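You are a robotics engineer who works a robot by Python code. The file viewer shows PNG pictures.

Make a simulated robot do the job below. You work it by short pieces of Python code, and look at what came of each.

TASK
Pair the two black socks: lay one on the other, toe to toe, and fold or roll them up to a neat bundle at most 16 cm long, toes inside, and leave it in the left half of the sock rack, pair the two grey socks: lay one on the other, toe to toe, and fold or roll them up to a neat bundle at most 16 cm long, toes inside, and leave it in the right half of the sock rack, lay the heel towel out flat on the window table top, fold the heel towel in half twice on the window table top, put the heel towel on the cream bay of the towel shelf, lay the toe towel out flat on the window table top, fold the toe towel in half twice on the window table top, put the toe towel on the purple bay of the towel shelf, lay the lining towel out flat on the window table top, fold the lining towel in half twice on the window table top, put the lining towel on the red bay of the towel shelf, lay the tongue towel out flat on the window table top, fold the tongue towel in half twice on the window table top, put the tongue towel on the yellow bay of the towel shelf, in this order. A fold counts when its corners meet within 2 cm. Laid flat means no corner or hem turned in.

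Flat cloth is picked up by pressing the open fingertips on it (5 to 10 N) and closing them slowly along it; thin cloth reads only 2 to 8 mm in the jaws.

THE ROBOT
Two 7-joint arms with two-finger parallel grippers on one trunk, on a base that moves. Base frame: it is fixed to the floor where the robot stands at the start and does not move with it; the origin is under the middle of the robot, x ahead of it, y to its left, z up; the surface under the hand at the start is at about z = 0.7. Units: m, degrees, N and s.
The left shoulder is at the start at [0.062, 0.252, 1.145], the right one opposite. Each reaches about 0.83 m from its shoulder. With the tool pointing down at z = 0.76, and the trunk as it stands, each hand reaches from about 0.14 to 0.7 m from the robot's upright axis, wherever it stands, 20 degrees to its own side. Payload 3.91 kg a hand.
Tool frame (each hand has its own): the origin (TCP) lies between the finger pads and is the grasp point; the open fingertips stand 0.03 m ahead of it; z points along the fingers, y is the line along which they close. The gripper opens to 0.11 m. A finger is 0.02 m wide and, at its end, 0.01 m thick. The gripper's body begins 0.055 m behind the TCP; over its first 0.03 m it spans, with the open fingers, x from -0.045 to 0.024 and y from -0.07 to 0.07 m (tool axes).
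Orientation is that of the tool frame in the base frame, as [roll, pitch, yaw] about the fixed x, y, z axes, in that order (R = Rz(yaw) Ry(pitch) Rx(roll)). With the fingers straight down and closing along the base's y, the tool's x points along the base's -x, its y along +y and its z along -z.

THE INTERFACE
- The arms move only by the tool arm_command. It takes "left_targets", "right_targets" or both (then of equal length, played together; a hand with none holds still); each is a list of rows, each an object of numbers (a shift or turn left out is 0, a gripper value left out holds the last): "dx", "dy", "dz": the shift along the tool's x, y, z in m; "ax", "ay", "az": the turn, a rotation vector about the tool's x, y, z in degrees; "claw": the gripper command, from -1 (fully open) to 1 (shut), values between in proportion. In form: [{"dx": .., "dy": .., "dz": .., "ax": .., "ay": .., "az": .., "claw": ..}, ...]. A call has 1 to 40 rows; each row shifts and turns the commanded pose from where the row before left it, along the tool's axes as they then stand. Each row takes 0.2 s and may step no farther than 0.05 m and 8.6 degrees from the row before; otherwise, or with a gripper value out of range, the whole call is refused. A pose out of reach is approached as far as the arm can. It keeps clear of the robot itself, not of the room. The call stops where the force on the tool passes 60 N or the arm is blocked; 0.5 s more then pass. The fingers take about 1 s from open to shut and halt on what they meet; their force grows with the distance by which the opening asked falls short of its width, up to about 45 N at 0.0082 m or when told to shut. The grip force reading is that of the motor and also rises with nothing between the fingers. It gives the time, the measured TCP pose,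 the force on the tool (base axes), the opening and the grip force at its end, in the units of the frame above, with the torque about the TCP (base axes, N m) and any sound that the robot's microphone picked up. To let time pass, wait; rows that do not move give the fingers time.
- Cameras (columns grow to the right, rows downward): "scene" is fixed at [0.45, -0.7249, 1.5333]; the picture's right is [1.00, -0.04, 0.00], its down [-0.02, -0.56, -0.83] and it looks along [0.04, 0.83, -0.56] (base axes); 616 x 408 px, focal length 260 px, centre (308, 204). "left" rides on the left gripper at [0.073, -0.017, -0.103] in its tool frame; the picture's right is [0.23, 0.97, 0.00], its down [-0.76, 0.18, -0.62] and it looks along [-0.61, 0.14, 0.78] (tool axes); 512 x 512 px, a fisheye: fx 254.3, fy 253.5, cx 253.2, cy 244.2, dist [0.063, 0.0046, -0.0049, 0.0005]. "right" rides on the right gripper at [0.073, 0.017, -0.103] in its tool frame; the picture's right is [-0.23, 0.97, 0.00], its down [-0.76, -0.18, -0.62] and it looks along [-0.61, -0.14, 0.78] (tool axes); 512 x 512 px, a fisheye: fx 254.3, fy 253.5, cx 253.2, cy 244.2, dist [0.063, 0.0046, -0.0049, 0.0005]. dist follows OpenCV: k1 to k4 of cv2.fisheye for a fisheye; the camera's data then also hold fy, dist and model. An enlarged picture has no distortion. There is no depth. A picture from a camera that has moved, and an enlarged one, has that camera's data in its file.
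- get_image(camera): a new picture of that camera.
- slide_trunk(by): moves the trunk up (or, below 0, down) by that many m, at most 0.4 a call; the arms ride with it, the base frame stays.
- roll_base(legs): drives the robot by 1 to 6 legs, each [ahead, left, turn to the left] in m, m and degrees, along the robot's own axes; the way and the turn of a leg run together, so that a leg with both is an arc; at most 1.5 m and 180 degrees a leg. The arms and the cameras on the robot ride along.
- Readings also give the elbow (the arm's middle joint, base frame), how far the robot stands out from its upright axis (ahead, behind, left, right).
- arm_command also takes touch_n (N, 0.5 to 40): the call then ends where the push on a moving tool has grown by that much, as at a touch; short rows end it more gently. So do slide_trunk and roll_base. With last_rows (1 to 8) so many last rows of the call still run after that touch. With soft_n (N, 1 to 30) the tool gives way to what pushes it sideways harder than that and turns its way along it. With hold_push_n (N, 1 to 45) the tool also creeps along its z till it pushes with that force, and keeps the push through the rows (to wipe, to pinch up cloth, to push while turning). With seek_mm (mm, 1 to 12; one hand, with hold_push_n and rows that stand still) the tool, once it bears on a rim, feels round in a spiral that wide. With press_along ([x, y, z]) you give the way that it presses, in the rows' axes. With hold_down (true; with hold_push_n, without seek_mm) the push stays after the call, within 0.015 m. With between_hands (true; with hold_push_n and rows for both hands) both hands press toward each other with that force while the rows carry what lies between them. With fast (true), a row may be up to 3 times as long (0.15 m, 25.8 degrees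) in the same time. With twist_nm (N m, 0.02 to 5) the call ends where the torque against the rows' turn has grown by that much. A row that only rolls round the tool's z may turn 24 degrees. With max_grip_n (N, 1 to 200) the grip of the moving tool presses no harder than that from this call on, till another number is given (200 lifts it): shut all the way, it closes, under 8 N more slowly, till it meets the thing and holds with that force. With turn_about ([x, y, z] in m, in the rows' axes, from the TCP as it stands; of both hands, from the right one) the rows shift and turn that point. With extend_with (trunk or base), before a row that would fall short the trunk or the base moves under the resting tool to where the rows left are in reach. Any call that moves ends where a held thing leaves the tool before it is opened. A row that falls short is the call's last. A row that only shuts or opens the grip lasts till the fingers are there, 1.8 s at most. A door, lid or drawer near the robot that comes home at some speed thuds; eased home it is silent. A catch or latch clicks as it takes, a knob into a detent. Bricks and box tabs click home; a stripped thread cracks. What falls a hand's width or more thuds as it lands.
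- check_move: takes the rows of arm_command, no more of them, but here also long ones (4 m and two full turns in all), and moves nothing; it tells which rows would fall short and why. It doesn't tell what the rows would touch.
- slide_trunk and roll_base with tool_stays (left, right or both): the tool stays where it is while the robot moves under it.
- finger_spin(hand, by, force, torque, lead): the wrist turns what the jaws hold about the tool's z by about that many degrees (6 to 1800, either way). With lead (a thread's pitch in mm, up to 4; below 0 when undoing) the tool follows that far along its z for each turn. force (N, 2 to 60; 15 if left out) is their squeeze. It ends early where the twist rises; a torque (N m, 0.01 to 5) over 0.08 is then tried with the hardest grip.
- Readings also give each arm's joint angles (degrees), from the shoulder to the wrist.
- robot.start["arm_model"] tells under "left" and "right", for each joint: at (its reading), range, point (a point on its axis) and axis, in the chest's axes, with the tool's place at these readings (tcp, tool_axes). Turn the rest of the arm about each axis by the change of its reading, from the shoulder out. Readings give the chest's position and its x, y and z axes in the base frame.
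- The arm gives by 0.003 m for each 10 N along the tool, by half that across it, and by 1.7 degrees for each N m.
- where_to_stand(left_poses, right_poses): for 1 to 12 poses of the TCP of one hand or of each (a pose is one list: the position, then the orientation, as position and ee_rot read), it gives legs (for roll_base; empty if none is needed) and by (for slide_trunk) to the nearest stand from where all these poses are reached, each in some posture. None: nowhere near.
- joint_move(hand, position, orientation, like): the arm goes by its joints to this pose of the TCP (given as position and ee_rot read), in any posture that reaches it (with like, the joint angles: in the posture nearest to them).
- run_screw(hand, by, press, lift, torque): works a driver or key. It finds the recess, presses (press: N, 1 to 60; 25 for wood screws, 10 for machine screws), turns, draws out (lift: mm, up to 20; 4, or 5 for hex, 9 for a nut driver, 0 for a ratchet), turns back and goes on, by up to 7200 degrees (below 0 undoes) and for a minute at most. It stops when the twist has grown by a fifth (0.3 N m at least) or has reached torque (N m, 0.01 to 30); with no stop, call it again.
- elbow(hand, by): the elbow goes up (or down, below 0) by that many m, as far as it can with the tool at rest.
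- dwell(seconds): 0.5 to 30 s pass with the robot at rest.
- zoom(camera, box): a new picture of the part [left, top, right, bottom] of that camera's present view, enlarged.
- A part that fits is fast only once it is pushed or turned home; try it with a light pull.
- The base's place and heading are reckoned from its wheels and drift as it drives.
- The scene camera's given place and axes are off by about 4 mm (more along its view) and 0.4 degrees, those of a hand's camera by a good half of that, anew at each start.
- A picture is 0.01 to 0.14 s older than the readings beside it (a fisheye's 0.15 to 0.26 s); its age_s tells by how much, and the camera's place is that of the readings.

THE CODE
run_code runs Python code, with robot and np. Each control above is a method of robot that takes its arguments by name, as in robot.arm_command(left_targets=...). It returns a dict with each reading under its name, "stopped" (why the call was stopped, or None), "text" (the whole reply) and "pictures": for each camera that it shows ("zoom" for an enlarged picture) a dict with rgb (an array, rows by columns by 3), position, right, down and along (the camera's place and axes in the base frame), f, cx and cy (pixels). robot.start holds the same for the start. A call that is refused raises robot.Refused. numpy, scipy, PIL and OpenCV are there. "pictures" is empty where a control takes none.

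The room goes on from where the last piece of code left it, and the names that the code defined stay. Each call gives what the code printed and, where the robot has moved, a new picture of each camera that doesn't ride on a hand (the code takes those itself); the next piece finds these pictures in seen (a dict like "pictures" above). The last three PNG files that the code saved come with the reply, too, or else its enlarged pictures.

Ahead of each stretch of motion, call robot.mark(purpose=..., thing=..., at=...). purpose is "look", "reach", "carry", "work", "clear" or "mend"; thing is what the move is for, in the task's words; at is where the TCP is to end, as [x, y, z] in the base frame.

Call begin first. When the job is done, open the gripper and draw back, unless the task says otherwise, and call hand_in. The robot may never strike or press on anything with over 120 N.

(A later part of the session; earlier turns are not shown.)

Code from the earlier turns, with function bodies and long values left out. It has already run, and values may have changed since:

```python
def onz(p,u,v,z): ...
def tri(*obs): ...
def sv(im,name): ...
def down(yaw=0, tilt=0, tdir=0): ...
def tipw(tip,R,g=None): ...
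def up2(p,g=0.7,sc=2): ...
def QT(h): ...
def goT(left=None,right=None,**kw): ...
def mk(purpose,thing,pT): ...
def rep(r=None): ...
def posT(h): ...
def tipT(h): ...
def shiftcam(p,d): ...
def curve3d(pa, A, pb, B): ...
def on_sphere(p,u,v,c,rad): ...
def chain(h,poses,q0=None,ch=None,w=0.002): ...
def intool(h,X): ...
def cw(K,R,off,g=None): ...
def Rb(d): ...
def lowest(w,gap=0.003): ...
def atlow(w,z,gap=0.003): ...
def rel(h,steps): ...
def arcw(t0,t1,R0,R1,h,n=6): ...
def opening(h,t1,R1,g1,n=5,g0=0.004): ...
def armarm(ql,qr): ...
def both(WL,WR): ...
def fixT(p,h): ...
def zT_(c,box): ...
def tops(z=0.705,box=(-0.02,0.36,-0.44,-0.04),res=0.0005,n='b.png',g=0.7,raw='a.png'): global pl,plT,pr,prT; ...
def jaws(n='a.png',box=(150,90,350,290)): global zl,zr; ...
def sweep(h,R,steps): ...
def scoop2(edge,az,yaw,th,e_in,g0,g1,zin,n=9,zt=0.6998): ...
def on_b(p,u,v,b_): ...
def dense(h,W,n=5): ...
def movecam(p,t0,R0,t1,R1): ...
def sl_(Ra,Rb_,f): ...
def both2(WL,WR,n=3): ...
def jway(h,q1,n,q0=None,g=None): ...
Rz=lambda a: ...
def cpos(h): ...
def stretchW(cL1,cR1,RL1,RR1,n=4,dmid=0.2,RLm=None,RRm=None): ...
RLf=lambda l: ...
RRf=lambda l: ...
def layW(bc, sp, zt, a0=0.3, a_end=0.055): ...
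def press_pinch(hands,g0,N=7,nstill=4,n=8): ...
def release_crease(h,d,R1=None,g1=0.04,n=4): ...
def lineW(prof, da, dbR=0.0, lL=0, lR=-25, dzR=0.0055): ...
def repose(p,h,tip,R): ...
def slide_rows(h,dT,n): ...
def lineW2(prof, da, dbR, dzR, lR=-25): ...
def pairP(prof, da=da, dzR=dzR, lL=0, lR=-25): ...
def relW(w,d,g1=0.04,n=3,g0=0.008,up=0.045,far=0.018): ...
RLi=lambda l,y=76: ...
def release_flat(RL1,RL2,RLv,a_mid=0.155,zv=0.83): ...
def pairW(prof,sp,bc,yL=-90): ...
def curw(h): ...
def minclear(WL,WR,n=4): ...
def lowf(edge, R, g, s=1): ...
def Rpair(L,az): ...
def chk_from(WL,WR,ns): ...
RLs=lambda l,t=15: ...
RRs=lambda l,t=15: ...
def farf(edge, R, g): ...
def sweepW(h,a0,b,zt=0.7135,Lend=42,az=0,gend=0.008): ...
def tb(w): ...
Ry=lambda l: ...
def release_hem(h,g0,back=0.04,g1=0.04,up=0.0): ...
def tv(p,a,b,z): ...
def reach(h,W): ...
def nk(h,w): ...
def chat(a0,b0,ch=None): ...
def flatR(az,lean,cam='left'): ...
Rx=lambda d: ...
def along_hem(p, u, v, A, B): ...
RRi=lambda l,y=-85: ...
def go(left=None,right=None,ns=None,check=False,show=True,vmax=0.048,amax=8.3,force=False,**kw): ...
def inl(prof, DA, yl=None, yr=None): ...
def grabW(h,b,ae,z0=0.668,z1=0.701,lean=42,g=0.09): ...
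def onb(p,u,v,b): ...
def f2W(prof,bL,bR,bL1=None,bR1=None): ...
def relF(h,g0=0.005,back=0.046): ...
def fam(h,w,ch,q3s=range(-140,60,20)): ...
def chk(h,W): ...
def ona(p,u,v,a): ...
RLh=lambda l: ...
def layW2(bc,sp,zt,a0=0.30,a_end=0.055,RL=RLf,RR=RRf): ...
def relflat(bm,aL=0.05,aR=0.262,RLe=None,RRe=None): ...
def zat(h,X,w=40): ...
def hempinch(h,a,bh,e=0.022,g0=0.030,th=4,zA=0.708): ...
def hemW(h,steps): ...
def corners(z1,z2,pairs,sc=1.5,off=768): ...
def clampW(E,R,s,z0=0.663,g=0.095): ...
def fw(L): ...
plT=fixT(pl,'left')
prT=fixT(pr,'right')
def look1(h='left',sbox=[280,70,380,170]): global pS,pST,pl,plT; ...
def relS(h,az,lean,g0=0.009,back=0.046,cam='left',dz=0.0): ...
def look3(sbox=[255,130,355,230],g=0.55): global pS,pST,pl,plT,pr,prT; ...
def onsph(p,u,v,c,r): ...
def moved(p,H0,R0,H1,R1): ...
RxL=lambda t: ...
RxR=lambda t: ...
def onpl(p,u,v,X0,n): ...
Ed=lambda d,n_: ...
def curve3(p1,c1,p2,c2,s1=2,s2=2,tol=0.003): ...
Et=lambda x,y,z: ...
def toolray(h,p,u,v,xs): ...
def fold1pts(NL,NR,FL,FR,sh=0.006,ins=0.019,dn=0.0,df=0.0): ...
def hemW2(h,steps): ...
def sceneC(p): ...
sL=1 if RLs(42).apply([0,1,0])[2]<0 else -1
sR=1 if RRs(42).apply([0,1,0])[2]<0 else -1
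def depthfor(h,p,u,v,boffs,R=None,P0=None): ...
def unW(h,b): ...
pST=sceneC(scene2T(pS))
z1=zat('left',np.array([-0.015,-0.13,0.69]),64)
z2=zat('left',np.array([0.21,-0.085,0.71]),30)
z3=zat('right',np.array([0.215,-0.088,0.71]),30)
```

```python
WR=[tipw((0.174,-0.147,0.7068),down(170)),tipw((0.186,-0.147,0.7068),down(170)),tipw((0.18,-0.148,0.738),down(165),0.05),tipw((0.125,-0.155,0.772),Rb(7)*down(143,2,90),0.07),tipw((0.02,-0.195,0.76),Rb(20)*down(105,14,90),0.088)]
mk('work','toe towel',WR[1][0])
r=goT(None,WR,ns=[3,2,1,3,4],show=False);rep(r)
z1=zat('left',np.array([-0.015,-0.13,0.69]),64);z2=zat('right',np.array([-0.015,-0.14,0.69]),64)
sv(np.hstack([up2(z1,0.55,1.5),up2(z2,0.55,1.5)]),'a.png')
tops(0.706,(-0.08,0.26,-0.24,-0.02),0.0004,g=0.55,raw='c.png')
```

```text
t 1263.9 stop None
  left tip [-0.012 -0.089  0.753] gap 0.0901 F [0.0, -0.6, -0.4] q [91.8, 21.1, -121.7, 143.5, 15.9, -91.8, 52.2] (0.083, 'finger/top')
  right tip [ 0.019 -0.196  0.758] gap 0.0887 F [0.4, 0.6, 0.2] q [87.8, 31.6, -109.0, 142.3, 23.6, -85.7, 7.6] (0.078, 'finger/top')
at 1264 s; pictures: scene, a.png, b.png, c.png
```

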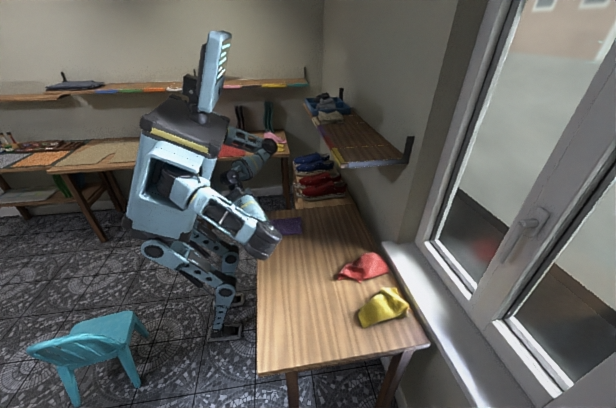

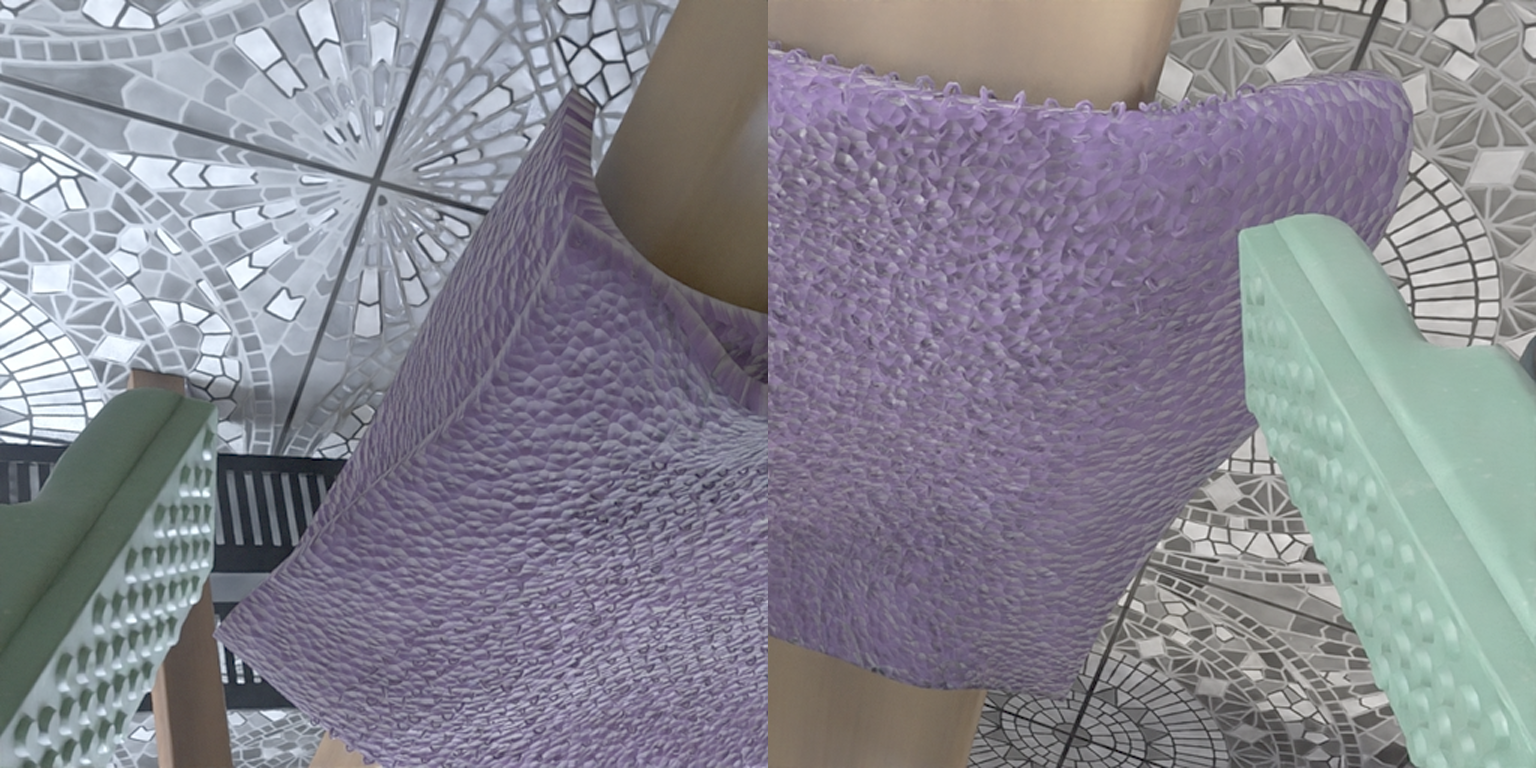

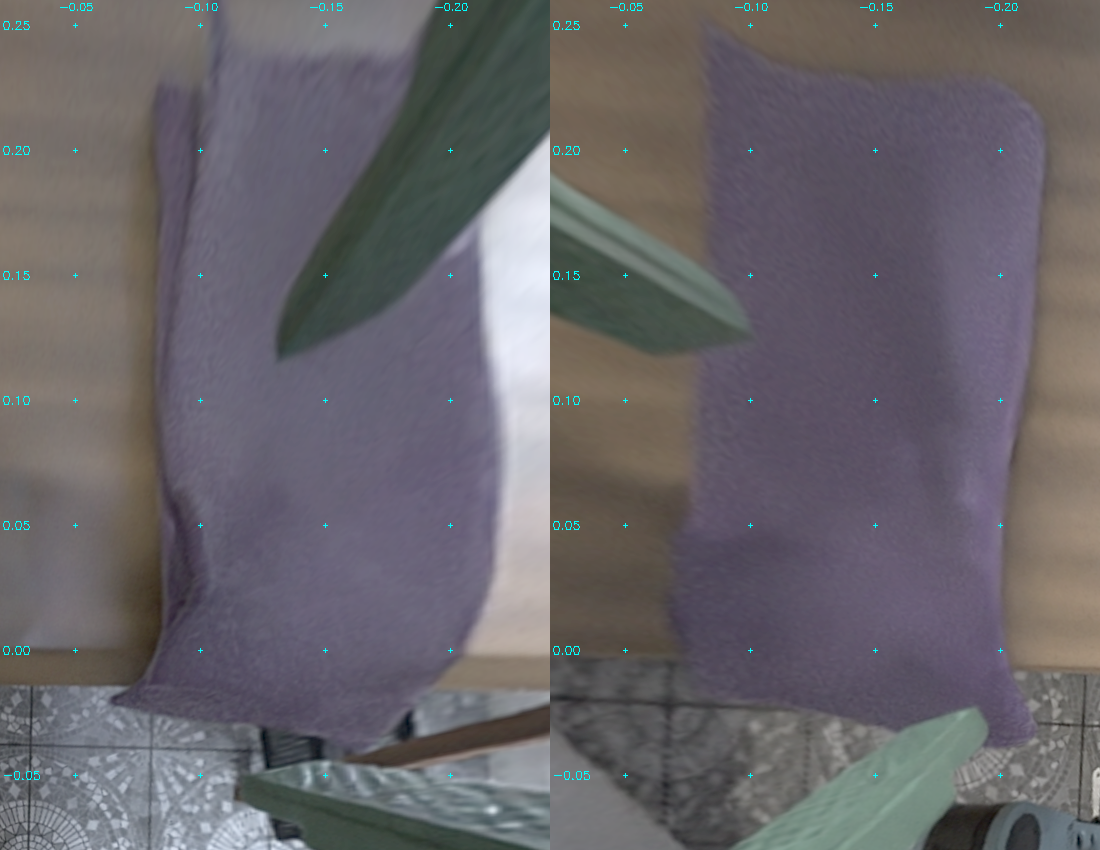

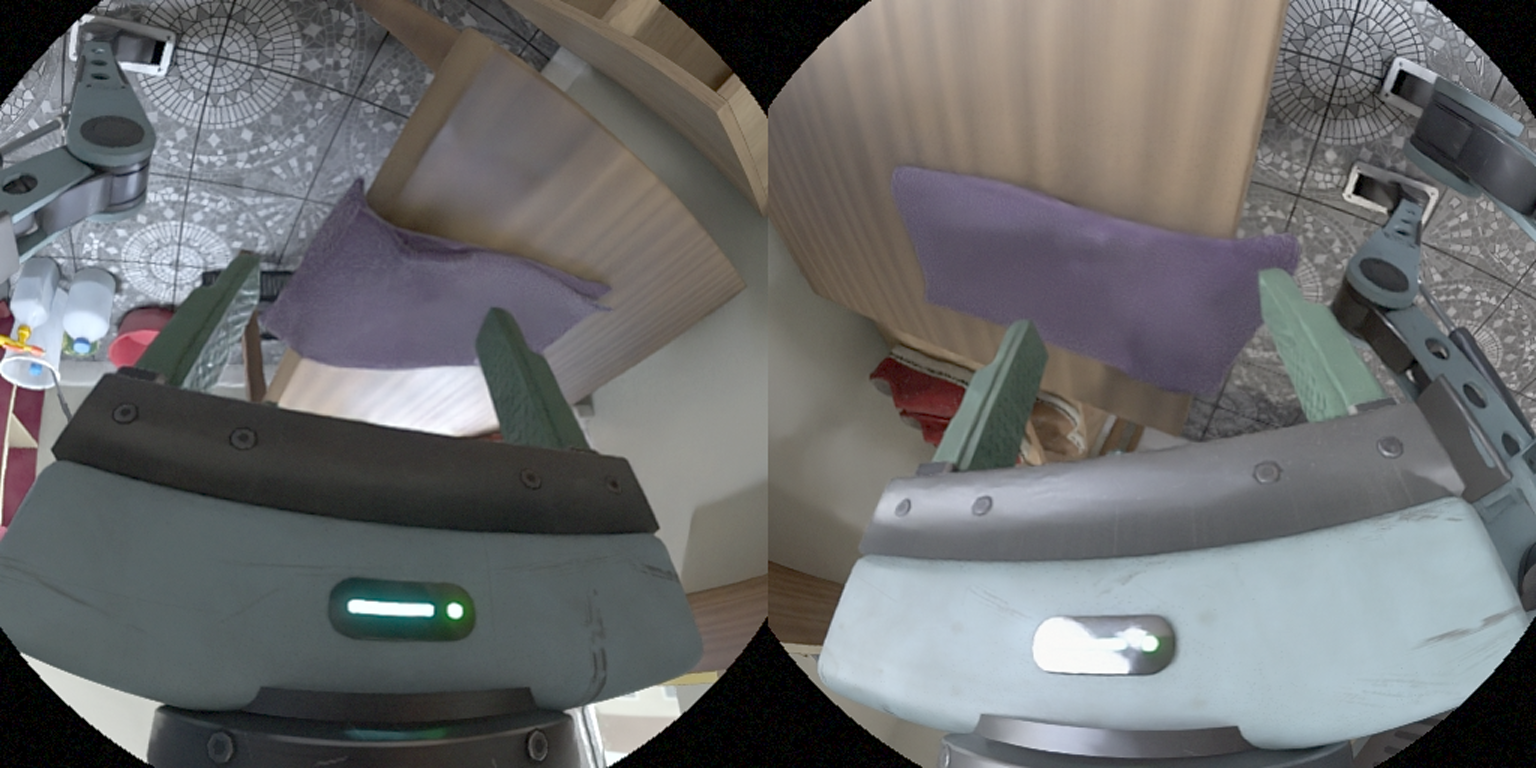

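```python
for nm,uv in(('bot',(578,90)),('bot mid',(585,165)),('bot edge',(605,215)),('top',(572,222))):
    print(nm,[onb(z1,uv[0]/1.5,uv[1]/1.5,b).round(3) for b in(-0.075,-0.08,-0.085,-0.09)])
print(tri((z1,578/1.5,90/1.5),(z2,(1070-768)/1.5,697/1.5)),tri((z1,572/1.5,222/1.5),(z2,(1070-768)/1.5,697/1.5)))
print(tri((z1,216/1.5,632/1.5),(z2,(1410-768)/1.5,105/1.5)))
print(z1['position'],z2['position'])
za=zat('left',np.array([-0.008,-0.085,0.688]),24);zb=zat('right',np.array([-0.008,-0.085,0.688]),24)
sv(np.hstack([up2(za,0.5,1.5),up2(zb,0.5,1.5)]),'a.png')
```

```text
bot [array([-0.009, -0.075,  0.684]), array([-0.005, -0.08 ,  0.674]), array([-0.   , -0.085,  0.665]), array([ 0.005, -0.09 ,  0.655])]
bot mid [array([-0.013, -0.075,  0.7  ]), array([-0.008, -0.08 ,  0.692]), array([-0.004, -0.085,  0.683]), array([ 0.001, -0.09 ,  0.675])]
bot edge [array([-0.012, -0.075,  0.709]), array([-0.008, -0.08 ,  0.702]), array([-0.003, -0.085,  0.694]), array([ 0.001, -0.09 ,  0.686])]
top [array([-0.018, -0.075,  0.713]), array([-0.013, -0.08 ,  0.705]), array([-0.009, -0.085,  0.697]), array([-0.005, -0.09 ,  0.689])]
(array([-0.0185, -0.0674,  0.6985]), [0.0017, 0.0017]) (array([-0.0176, -0.0787,  0.707 ]), [0.0028, 0.0028])
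(array([-0.0356, -0.1966,  0.6824]), [0.0038, 0.0038])
[-0.08731888  0.00848108  0.84243899] [-0.0212903  -0.30003596  0.85983879]
at 1264 s; pictures: a.png
```

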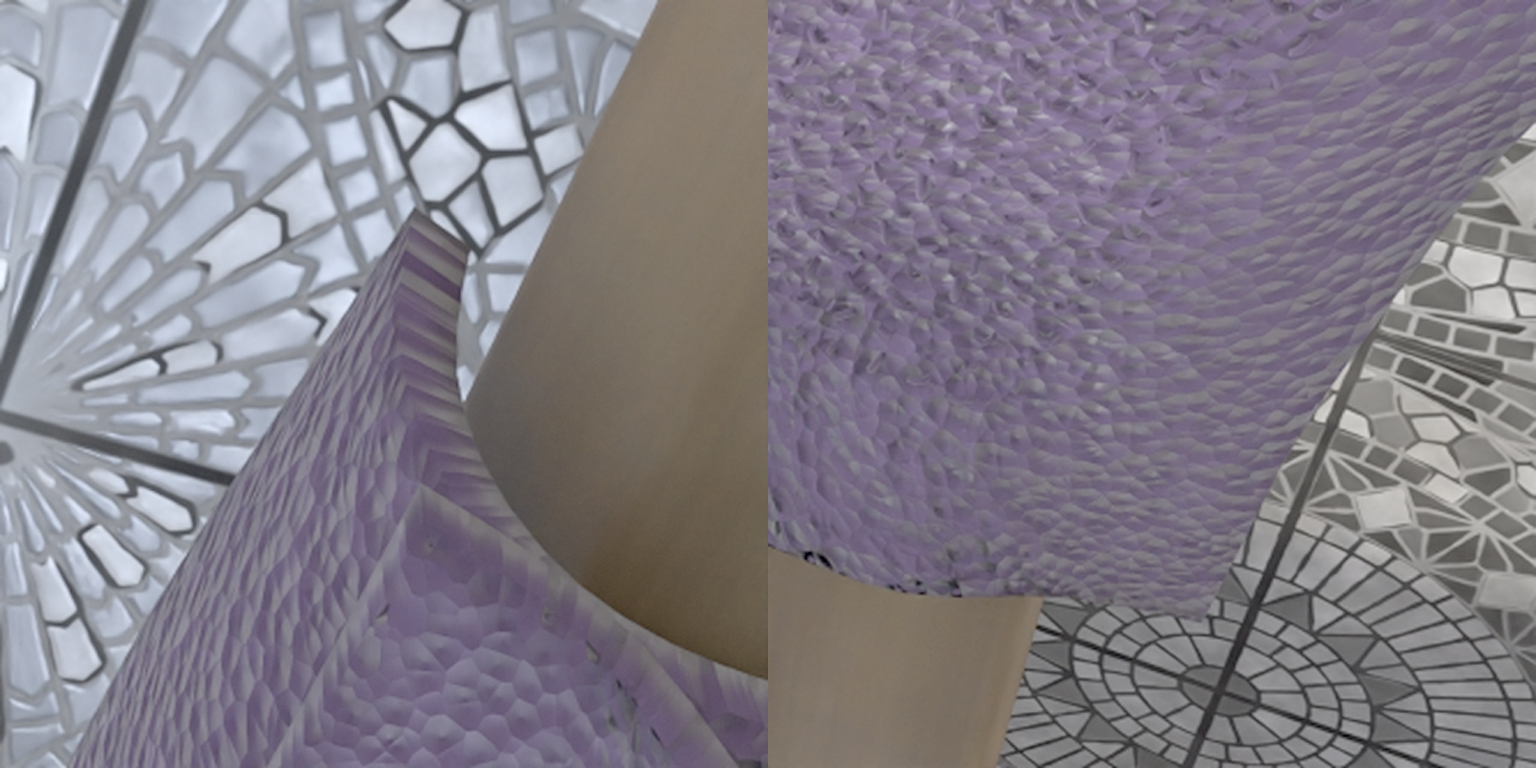

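```python
Rr=RRs(0,10)
WR=[tipw((0.085,-0.175,0.745),sl_(QT('right'),Rr,0.7),0.075),tipw((0.105,-0.165,0.722),Rr,0.07),tipw((0.108,-0.165,0.7082),Rr),tipw((0.140,-0.165,0.7082),Rr)]
mk('mend','toe towel',WR[-1][0])
r=goT(None,WR,ns=[3,2,1,4],show=False);rep(r)
z1=zat('left',np.array([0.02,-0.11,0.70]),64);z2=zat('right',np.array([0.02,-0.13,0.70]),64)
sv(np.hstack([up2(z1,0.55,1.5),up2(z2,0.55,1.5)]),'a.png')
tops(0.706,(-0.06,0.28,-0.24,-0.02),0.0004,g=0.55,raw='c.png')
```

```text
t 1266.2 stop None
  left tip [-0.012 -0.089  0.753] gap 0.0901 F [-0.1, 0.4, -0.3] q [91.8, 21.1, -121.7, 143.5, 16.0, -91.8, 52.2] (0.083, 'finger/top')
  right tip [ 0.138 -0.165  0.709] gap 0.0703 F [-1.5, -0.5, 3.1] q [90.3, 24.2, -95.0, 104.5, 63.7, -71.7, -8.1] (0.038, 'finger/top')
at 1266 s; pictures: scene, a.png, b.png, c.png
```

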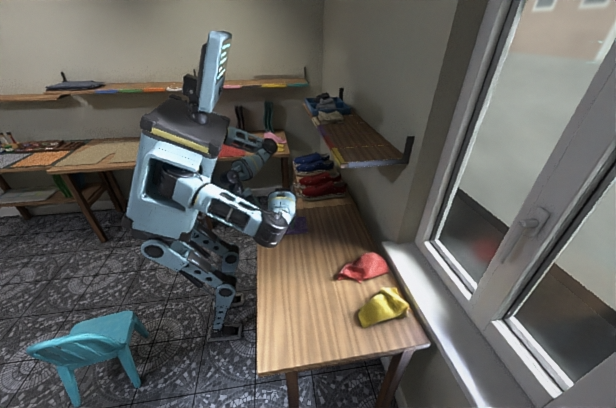

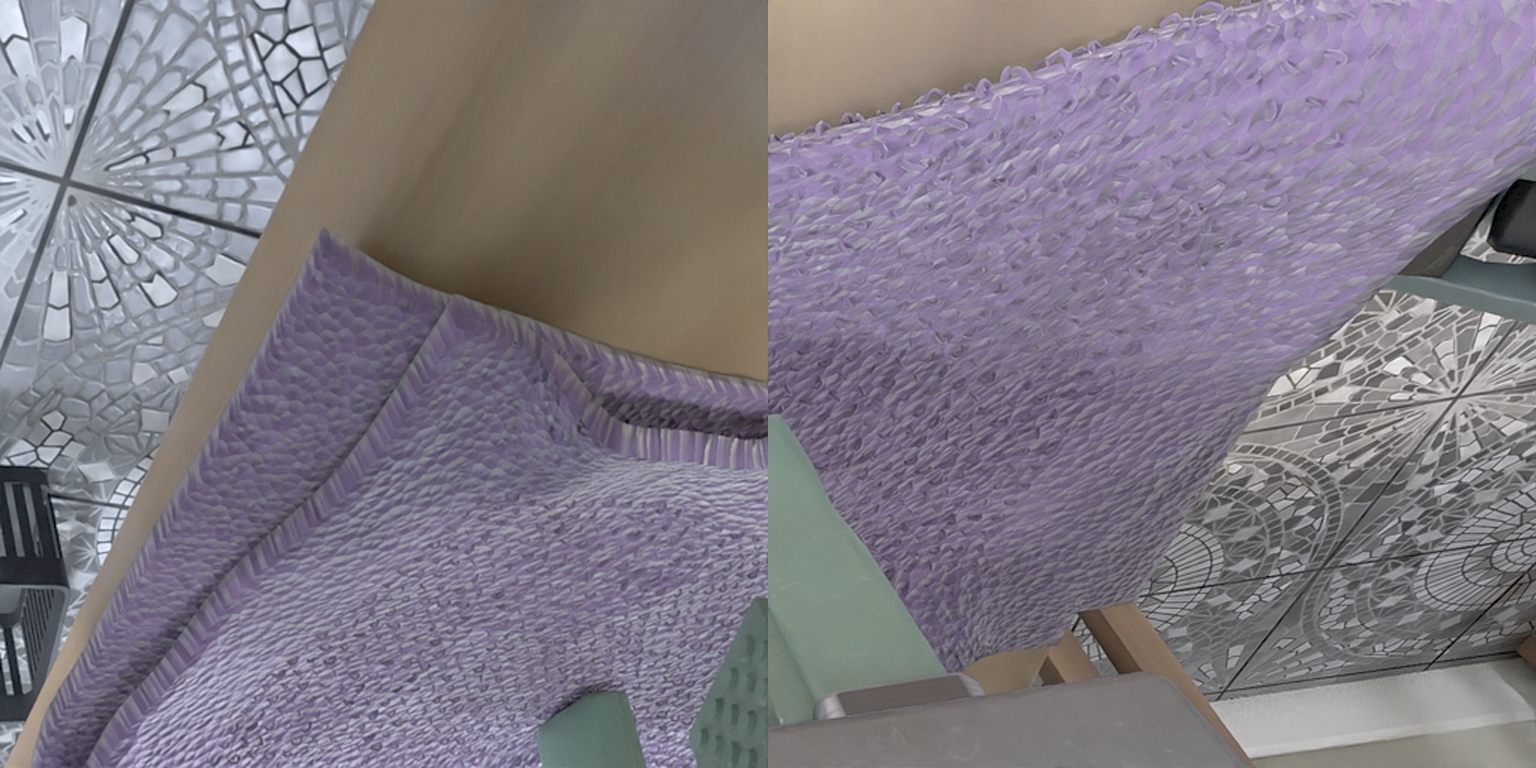

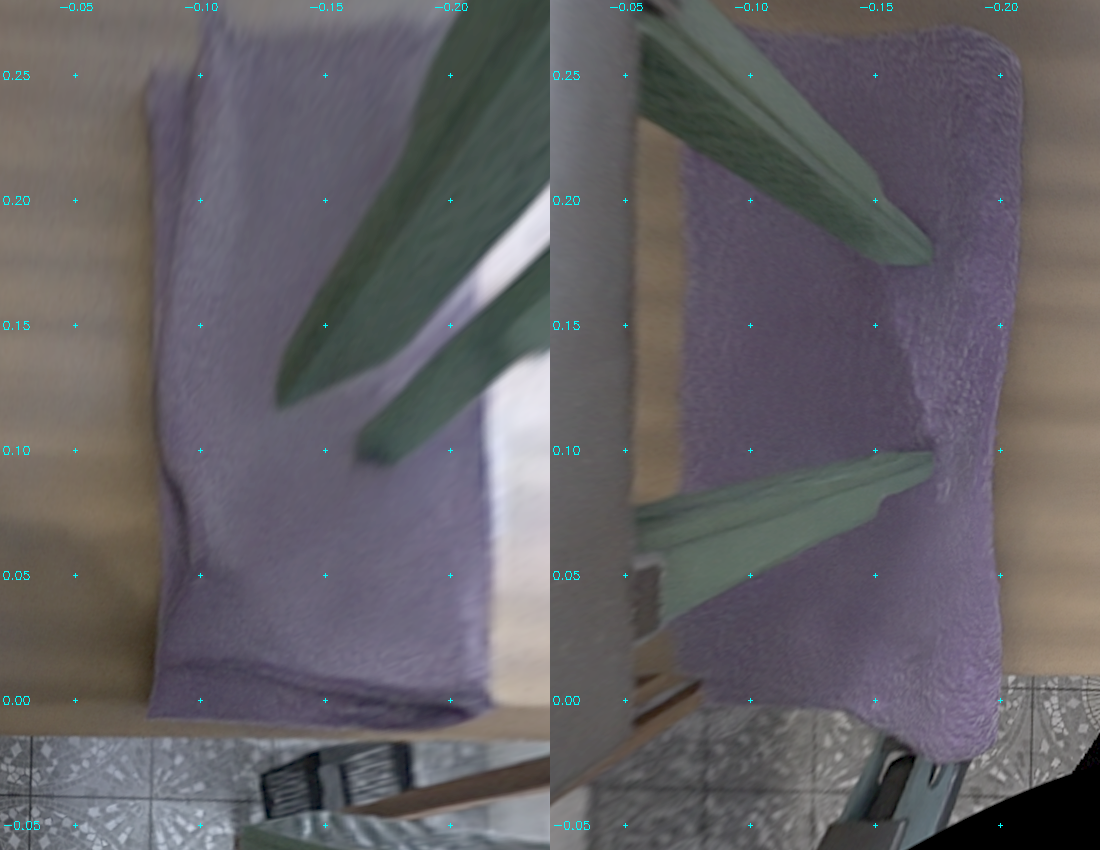

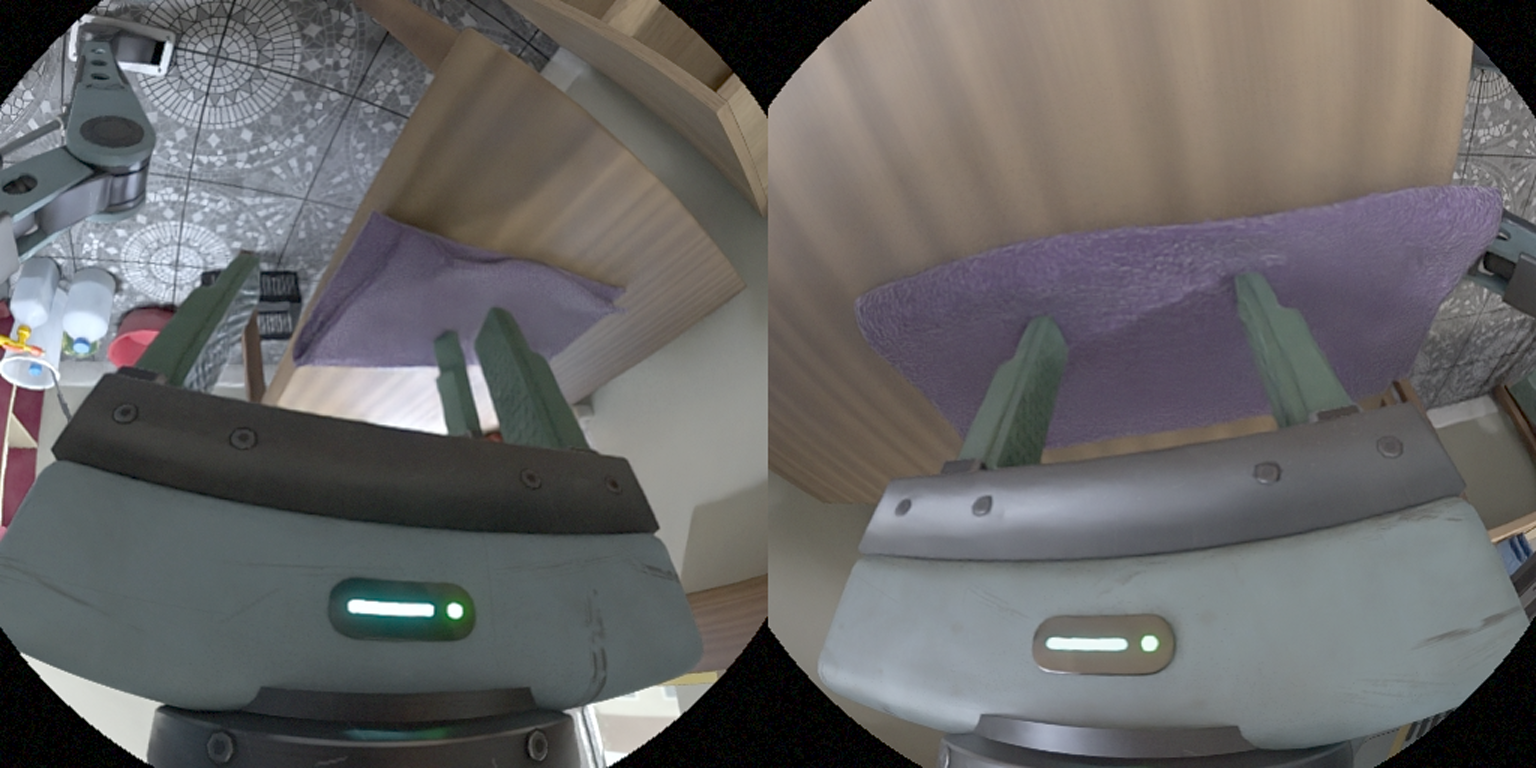

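```python
Rl=RLs(12,12)
WL=[tipw((0.045,-0.094,0.748),sl_(QT('left'),Rl,0.6),0.02),tipw((0.09,-0.097,0.724),Rl,0.0),tipw((0.088,-0.097,0.7125),Rl),tipw((0.016,-0.096,0.7122),Rl),tipw((-0.004,-0.092,0.735),RLs(16,15))]
mk('mend','toe towel',WL[-2][0])
r=goT(WL,None,ns=[2,2,1,6,2],show=False);rep(r)
tops(0.706,(-0.06,0.28,-0.24,-0.02),0.0004,g=0.55,raw='c.png')
z1=zat('left',np.array([0.03,-0.10,0.705]),64);sv(up2(z1,0.55,1.5),'a.png')
```

```text
t 1269.3 stop None
  left tip [-0.004 -0.092  0.735] gap 0.0001 F [-0.1, 0.2, 0.0] q [97.3, 22.6, -122.0, 139.5, 25.0, -78.8, 38.6] (0.064, 'finger/top')
  right tip [ 0.139 -0.164  0.71 ] gap 0.0703 F [-0.7, -0.7, 2.7] q [91.3, 24.1, -95.9, 104.7, 64.1, -71.2, -7.6] (0.037, 'finger/top')
at 1269 s; pictures: scene, b.png, c.png, a.png
```

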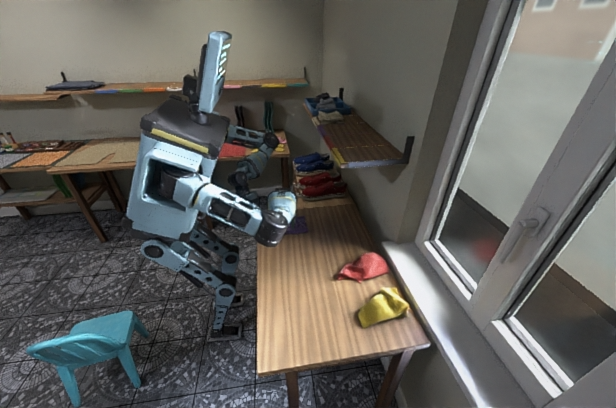

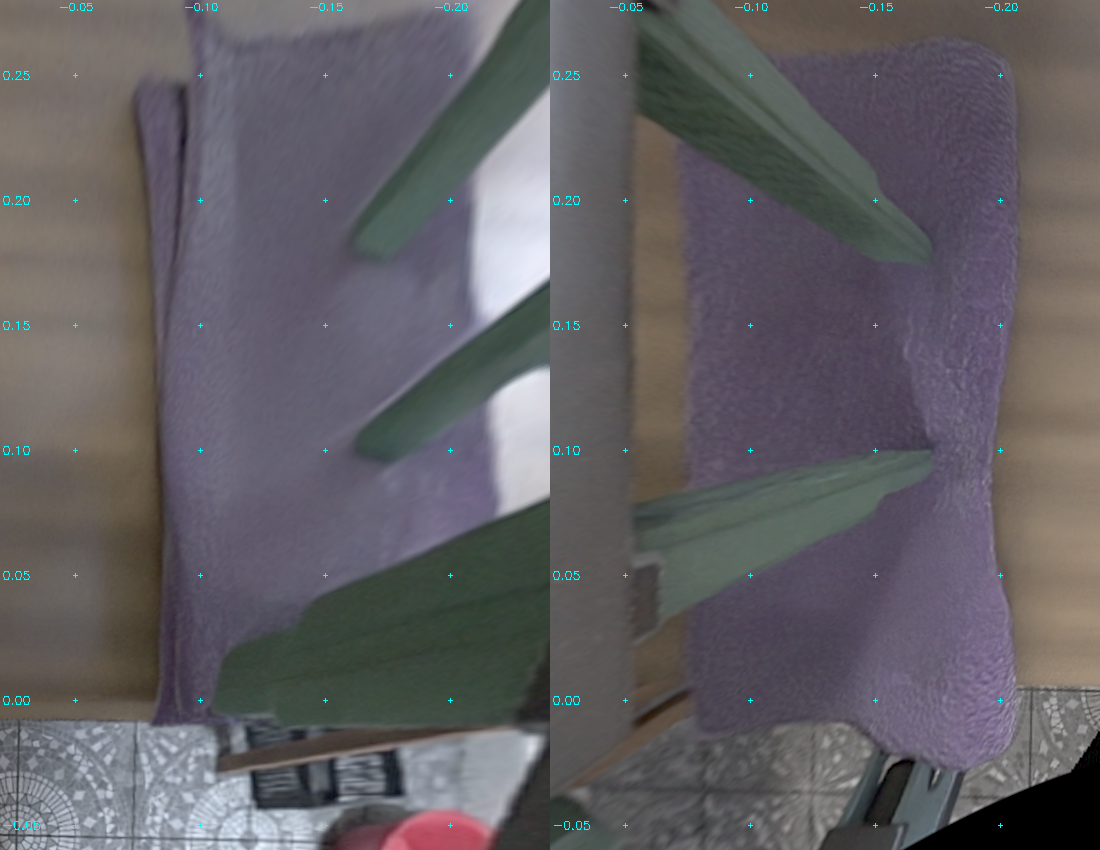

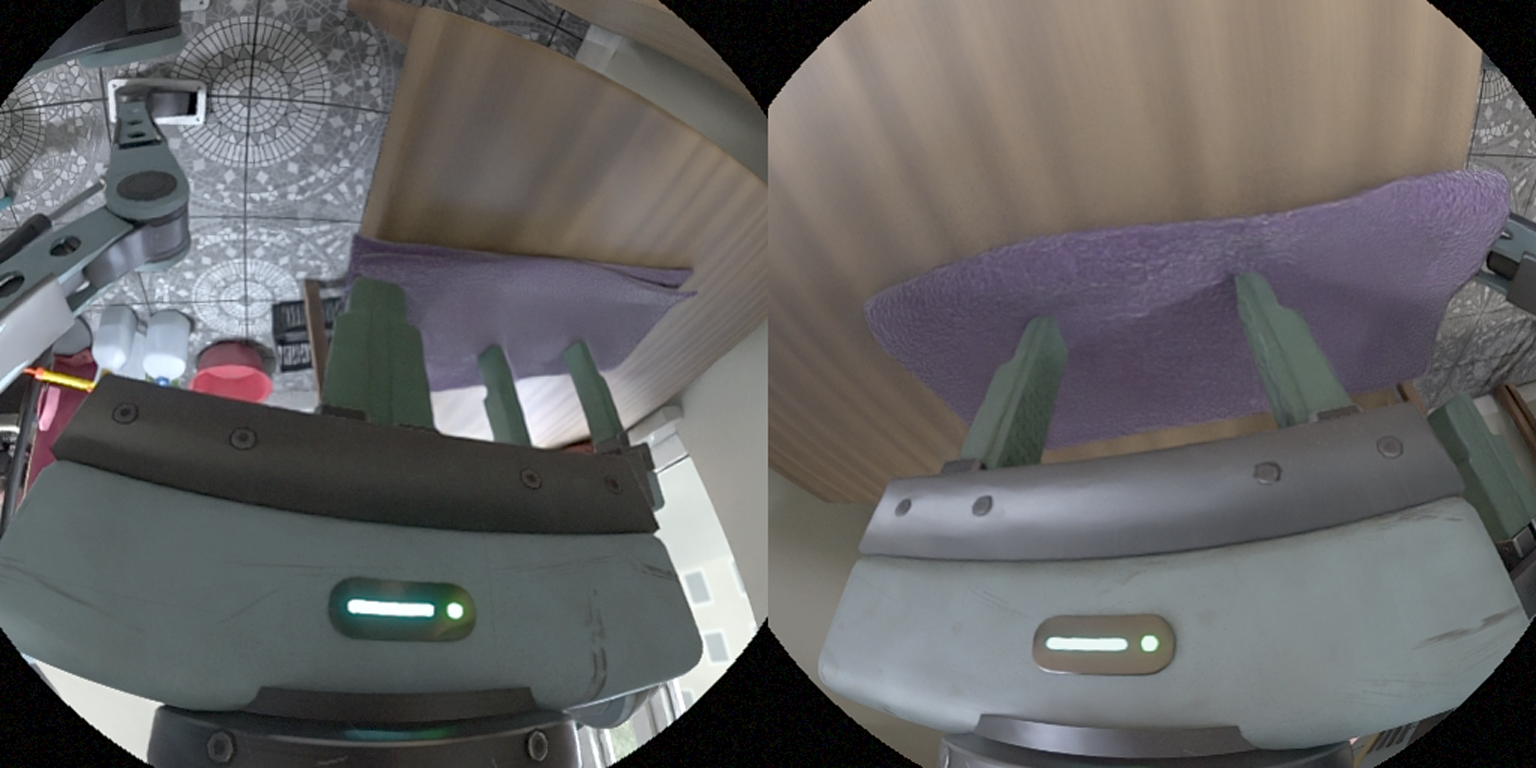

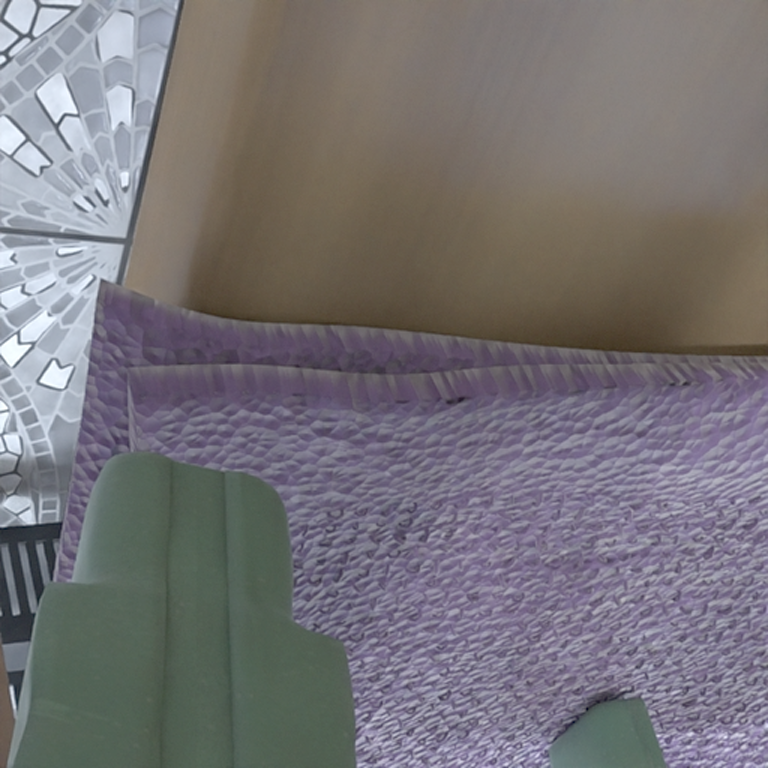

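```python
Rr=QT('right');t=tipT('right')
WR=[tipw((0.124,-0.165,0.7082),RRs(0,10)),tipw((0.118,-0.167,0.735),RRs(3,11),0.07),tipw((0.04,-0.185,0.762),RRs(17,14),0.088),lowf((-0.046,-0.187,0.712),RRs(34),0.088,sR)]
WL=[tipw((-0.008,-0.096,0.745),RLs(20),0.03),tipw((-0.012,-0.099,0.752),RLs(25),0.06),tipw((-0.014,-0.10,0.75),RLs(30),0.088),lowf((-0.046,-0.10,0.712),RLs(34),0.088,sL)]
mk('reach','toe towel',WL[-1][0])
r=goT(WL,WR,ns=[2,1,3,3],show=False);rep(r)
z1=zat('left',np.array([-0.01,-0.11,0.695]),64);z2=zat('right',np.array([-0.01,-0.18,0.695]),64)
sv(np.hstack([up2(z1,0.55,1.5),up2(z2,0.55,1.5)]),'a.png')
tops(0.706,(-0.06,0.28,-0.24,-0.02),0.0004,g=0.55,raw='c.png')
```

```text
t 1271.7 stop None
  left tip [-0.009 -0.1    0.735] gap 0.0876 F [0.8, -0.6, 0.4] q [91.6, 12.4, -131.0, 139.3, 5.1, -99.3, 44.9] (0.063, 'finger/top')
  right tip [-0.008 -0.19   0.734] gap 0.0886 F [-0.3, -0.1, 0.3] q [76.9, 27.5, -119.4, 141.2, -6.1, -95.8, 23.7] (0.061, 'finger/top')
at 1272 s; pictures: scene, a.png, b.png, c.png
```

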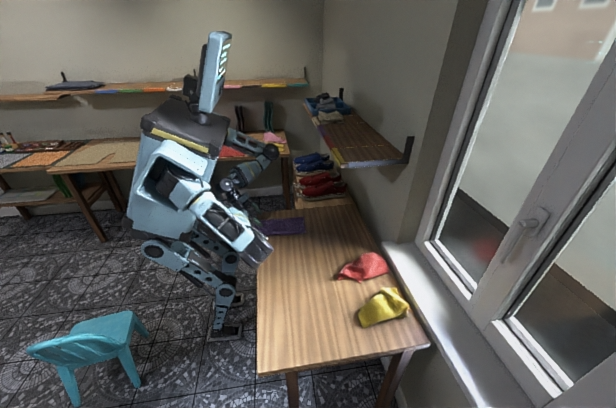

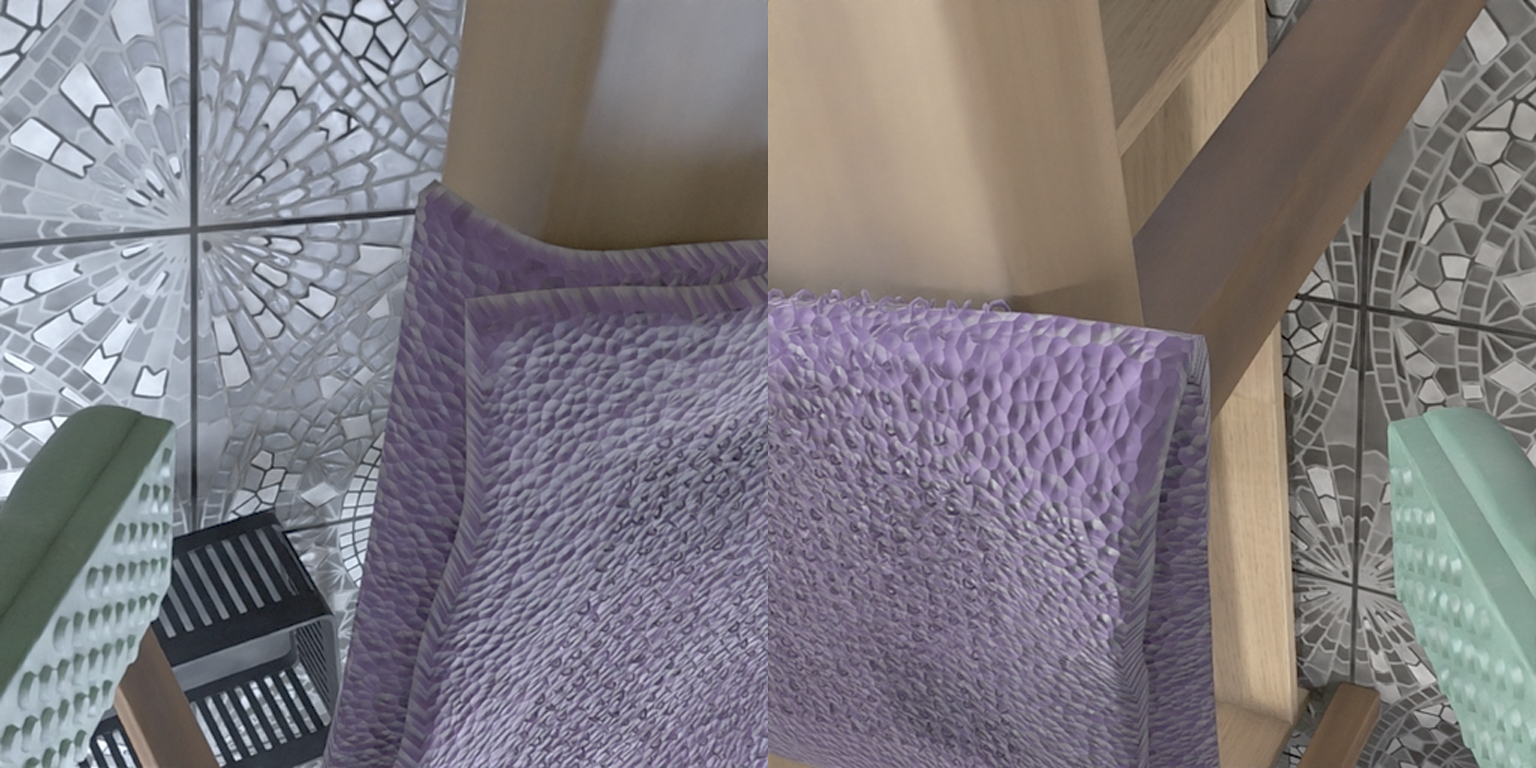

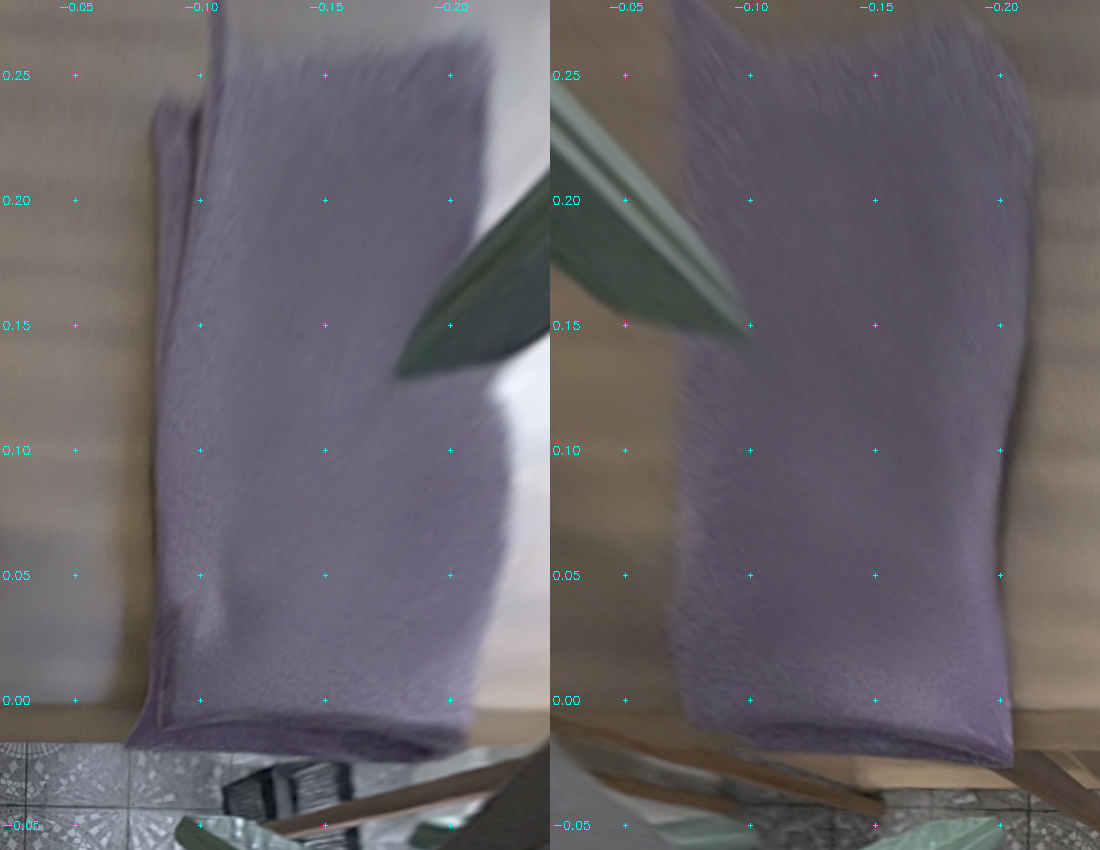

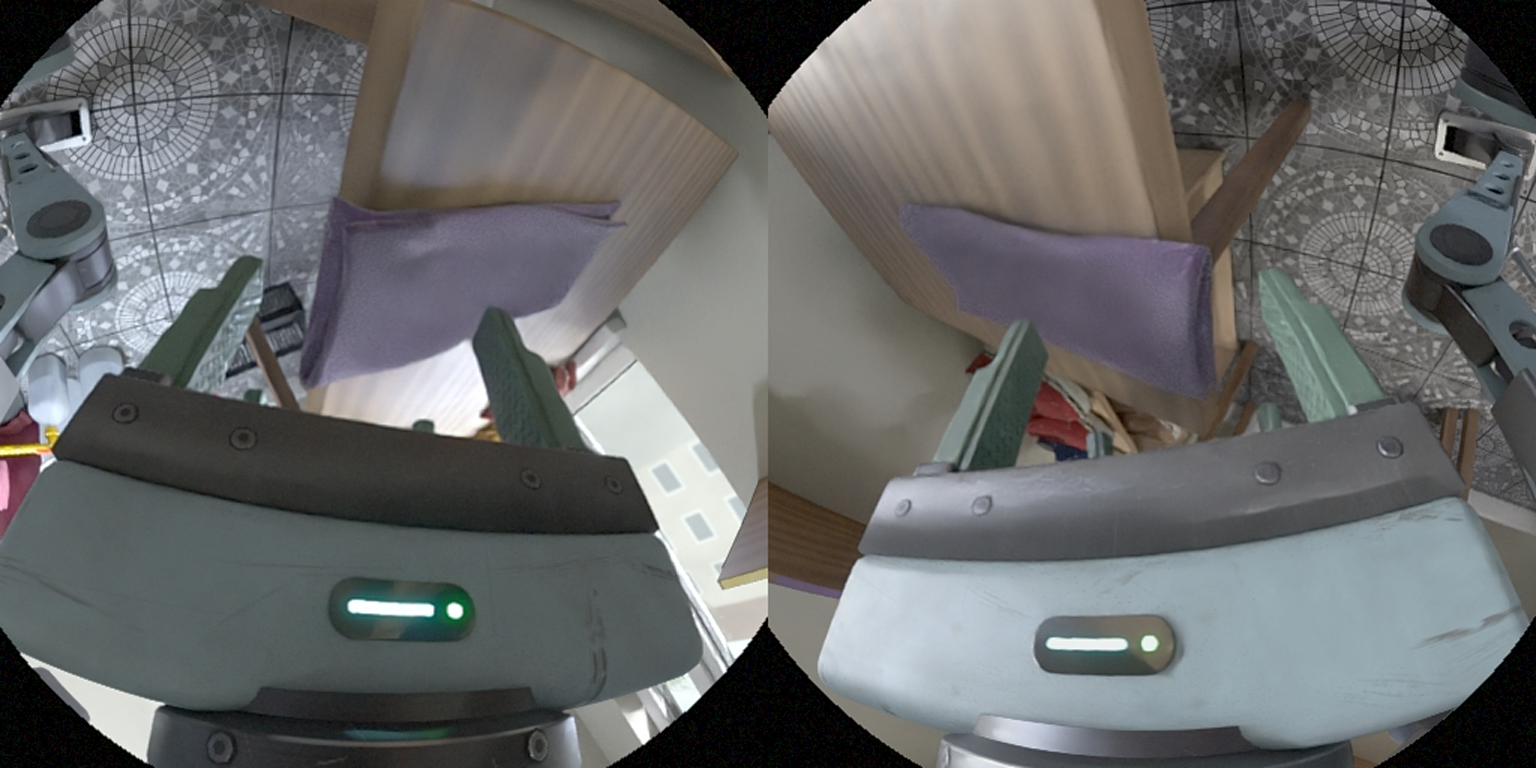

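```python
for nm,uv in(('bot',(428,190)),('top',(467,303))):
    print(nm,[onb(z1,uv[0]/1.5,uv[1]/1.5,b).round(3) for b in(-0.075,-0.08,-0.085)])
print(tri((plT,333/1.5,198/1.5),(prT,(1215-768)/1.5,390/1.5)))
pL,cL=grabW('left',-0.099,-0.003,z0=0.672,z1=0.704,g=0.088);pR,cR=grabW('right',-0.186,-0.003,z0=0.672,z1=0.704,g=0.088)
WL=[lowf((-0.03,-0.099,0.679),RLs(42),0.088,sL),pL[2]]+cL;WR=[lowf((-0.03,-0.186,0.679),RRs(42),0.088,sR),pR[2]]+cR
mk('reach','toe towel',WL[-1][0])
r=goT(WL,WR,ns=[2,2]+[1]*6+[2],show=False);rep(r)
jaws()
```

```text
bot [array([-0.014, -0.075,  0.698]), array([-0.009, -0.08 ,  0.691]), array([-0.005, -0.085,  0.683])]
top [array([-0.019, -0.075,  0.718]), array([-0.015, -0.08 ,  0.711]), array([-0.011, -0.085,  0.705])]
(array([-0.0132, -0.0765,  0.6965]), [0.0001, 0.0001])
t 1279.4 stop None
  left tip [ 0.001 -0.1    0.707] gap 0.0073 F [0.9, 0.1, 4.3] q [74.1, 20.7, -124.4, 131.9, -15.4, -99.6, 28.0] (0.035, 'finger/top')
  right tip [-0.    -0.186  0.707] gap 0.0047 F [1.2, 0.5, 3.5] q [73.6, 25.1, -124.0, 133.7, -17.8, -96.1, 25.1] (0.036, 'finger/top')
at 1279 s; pictures: scene, a.png
```

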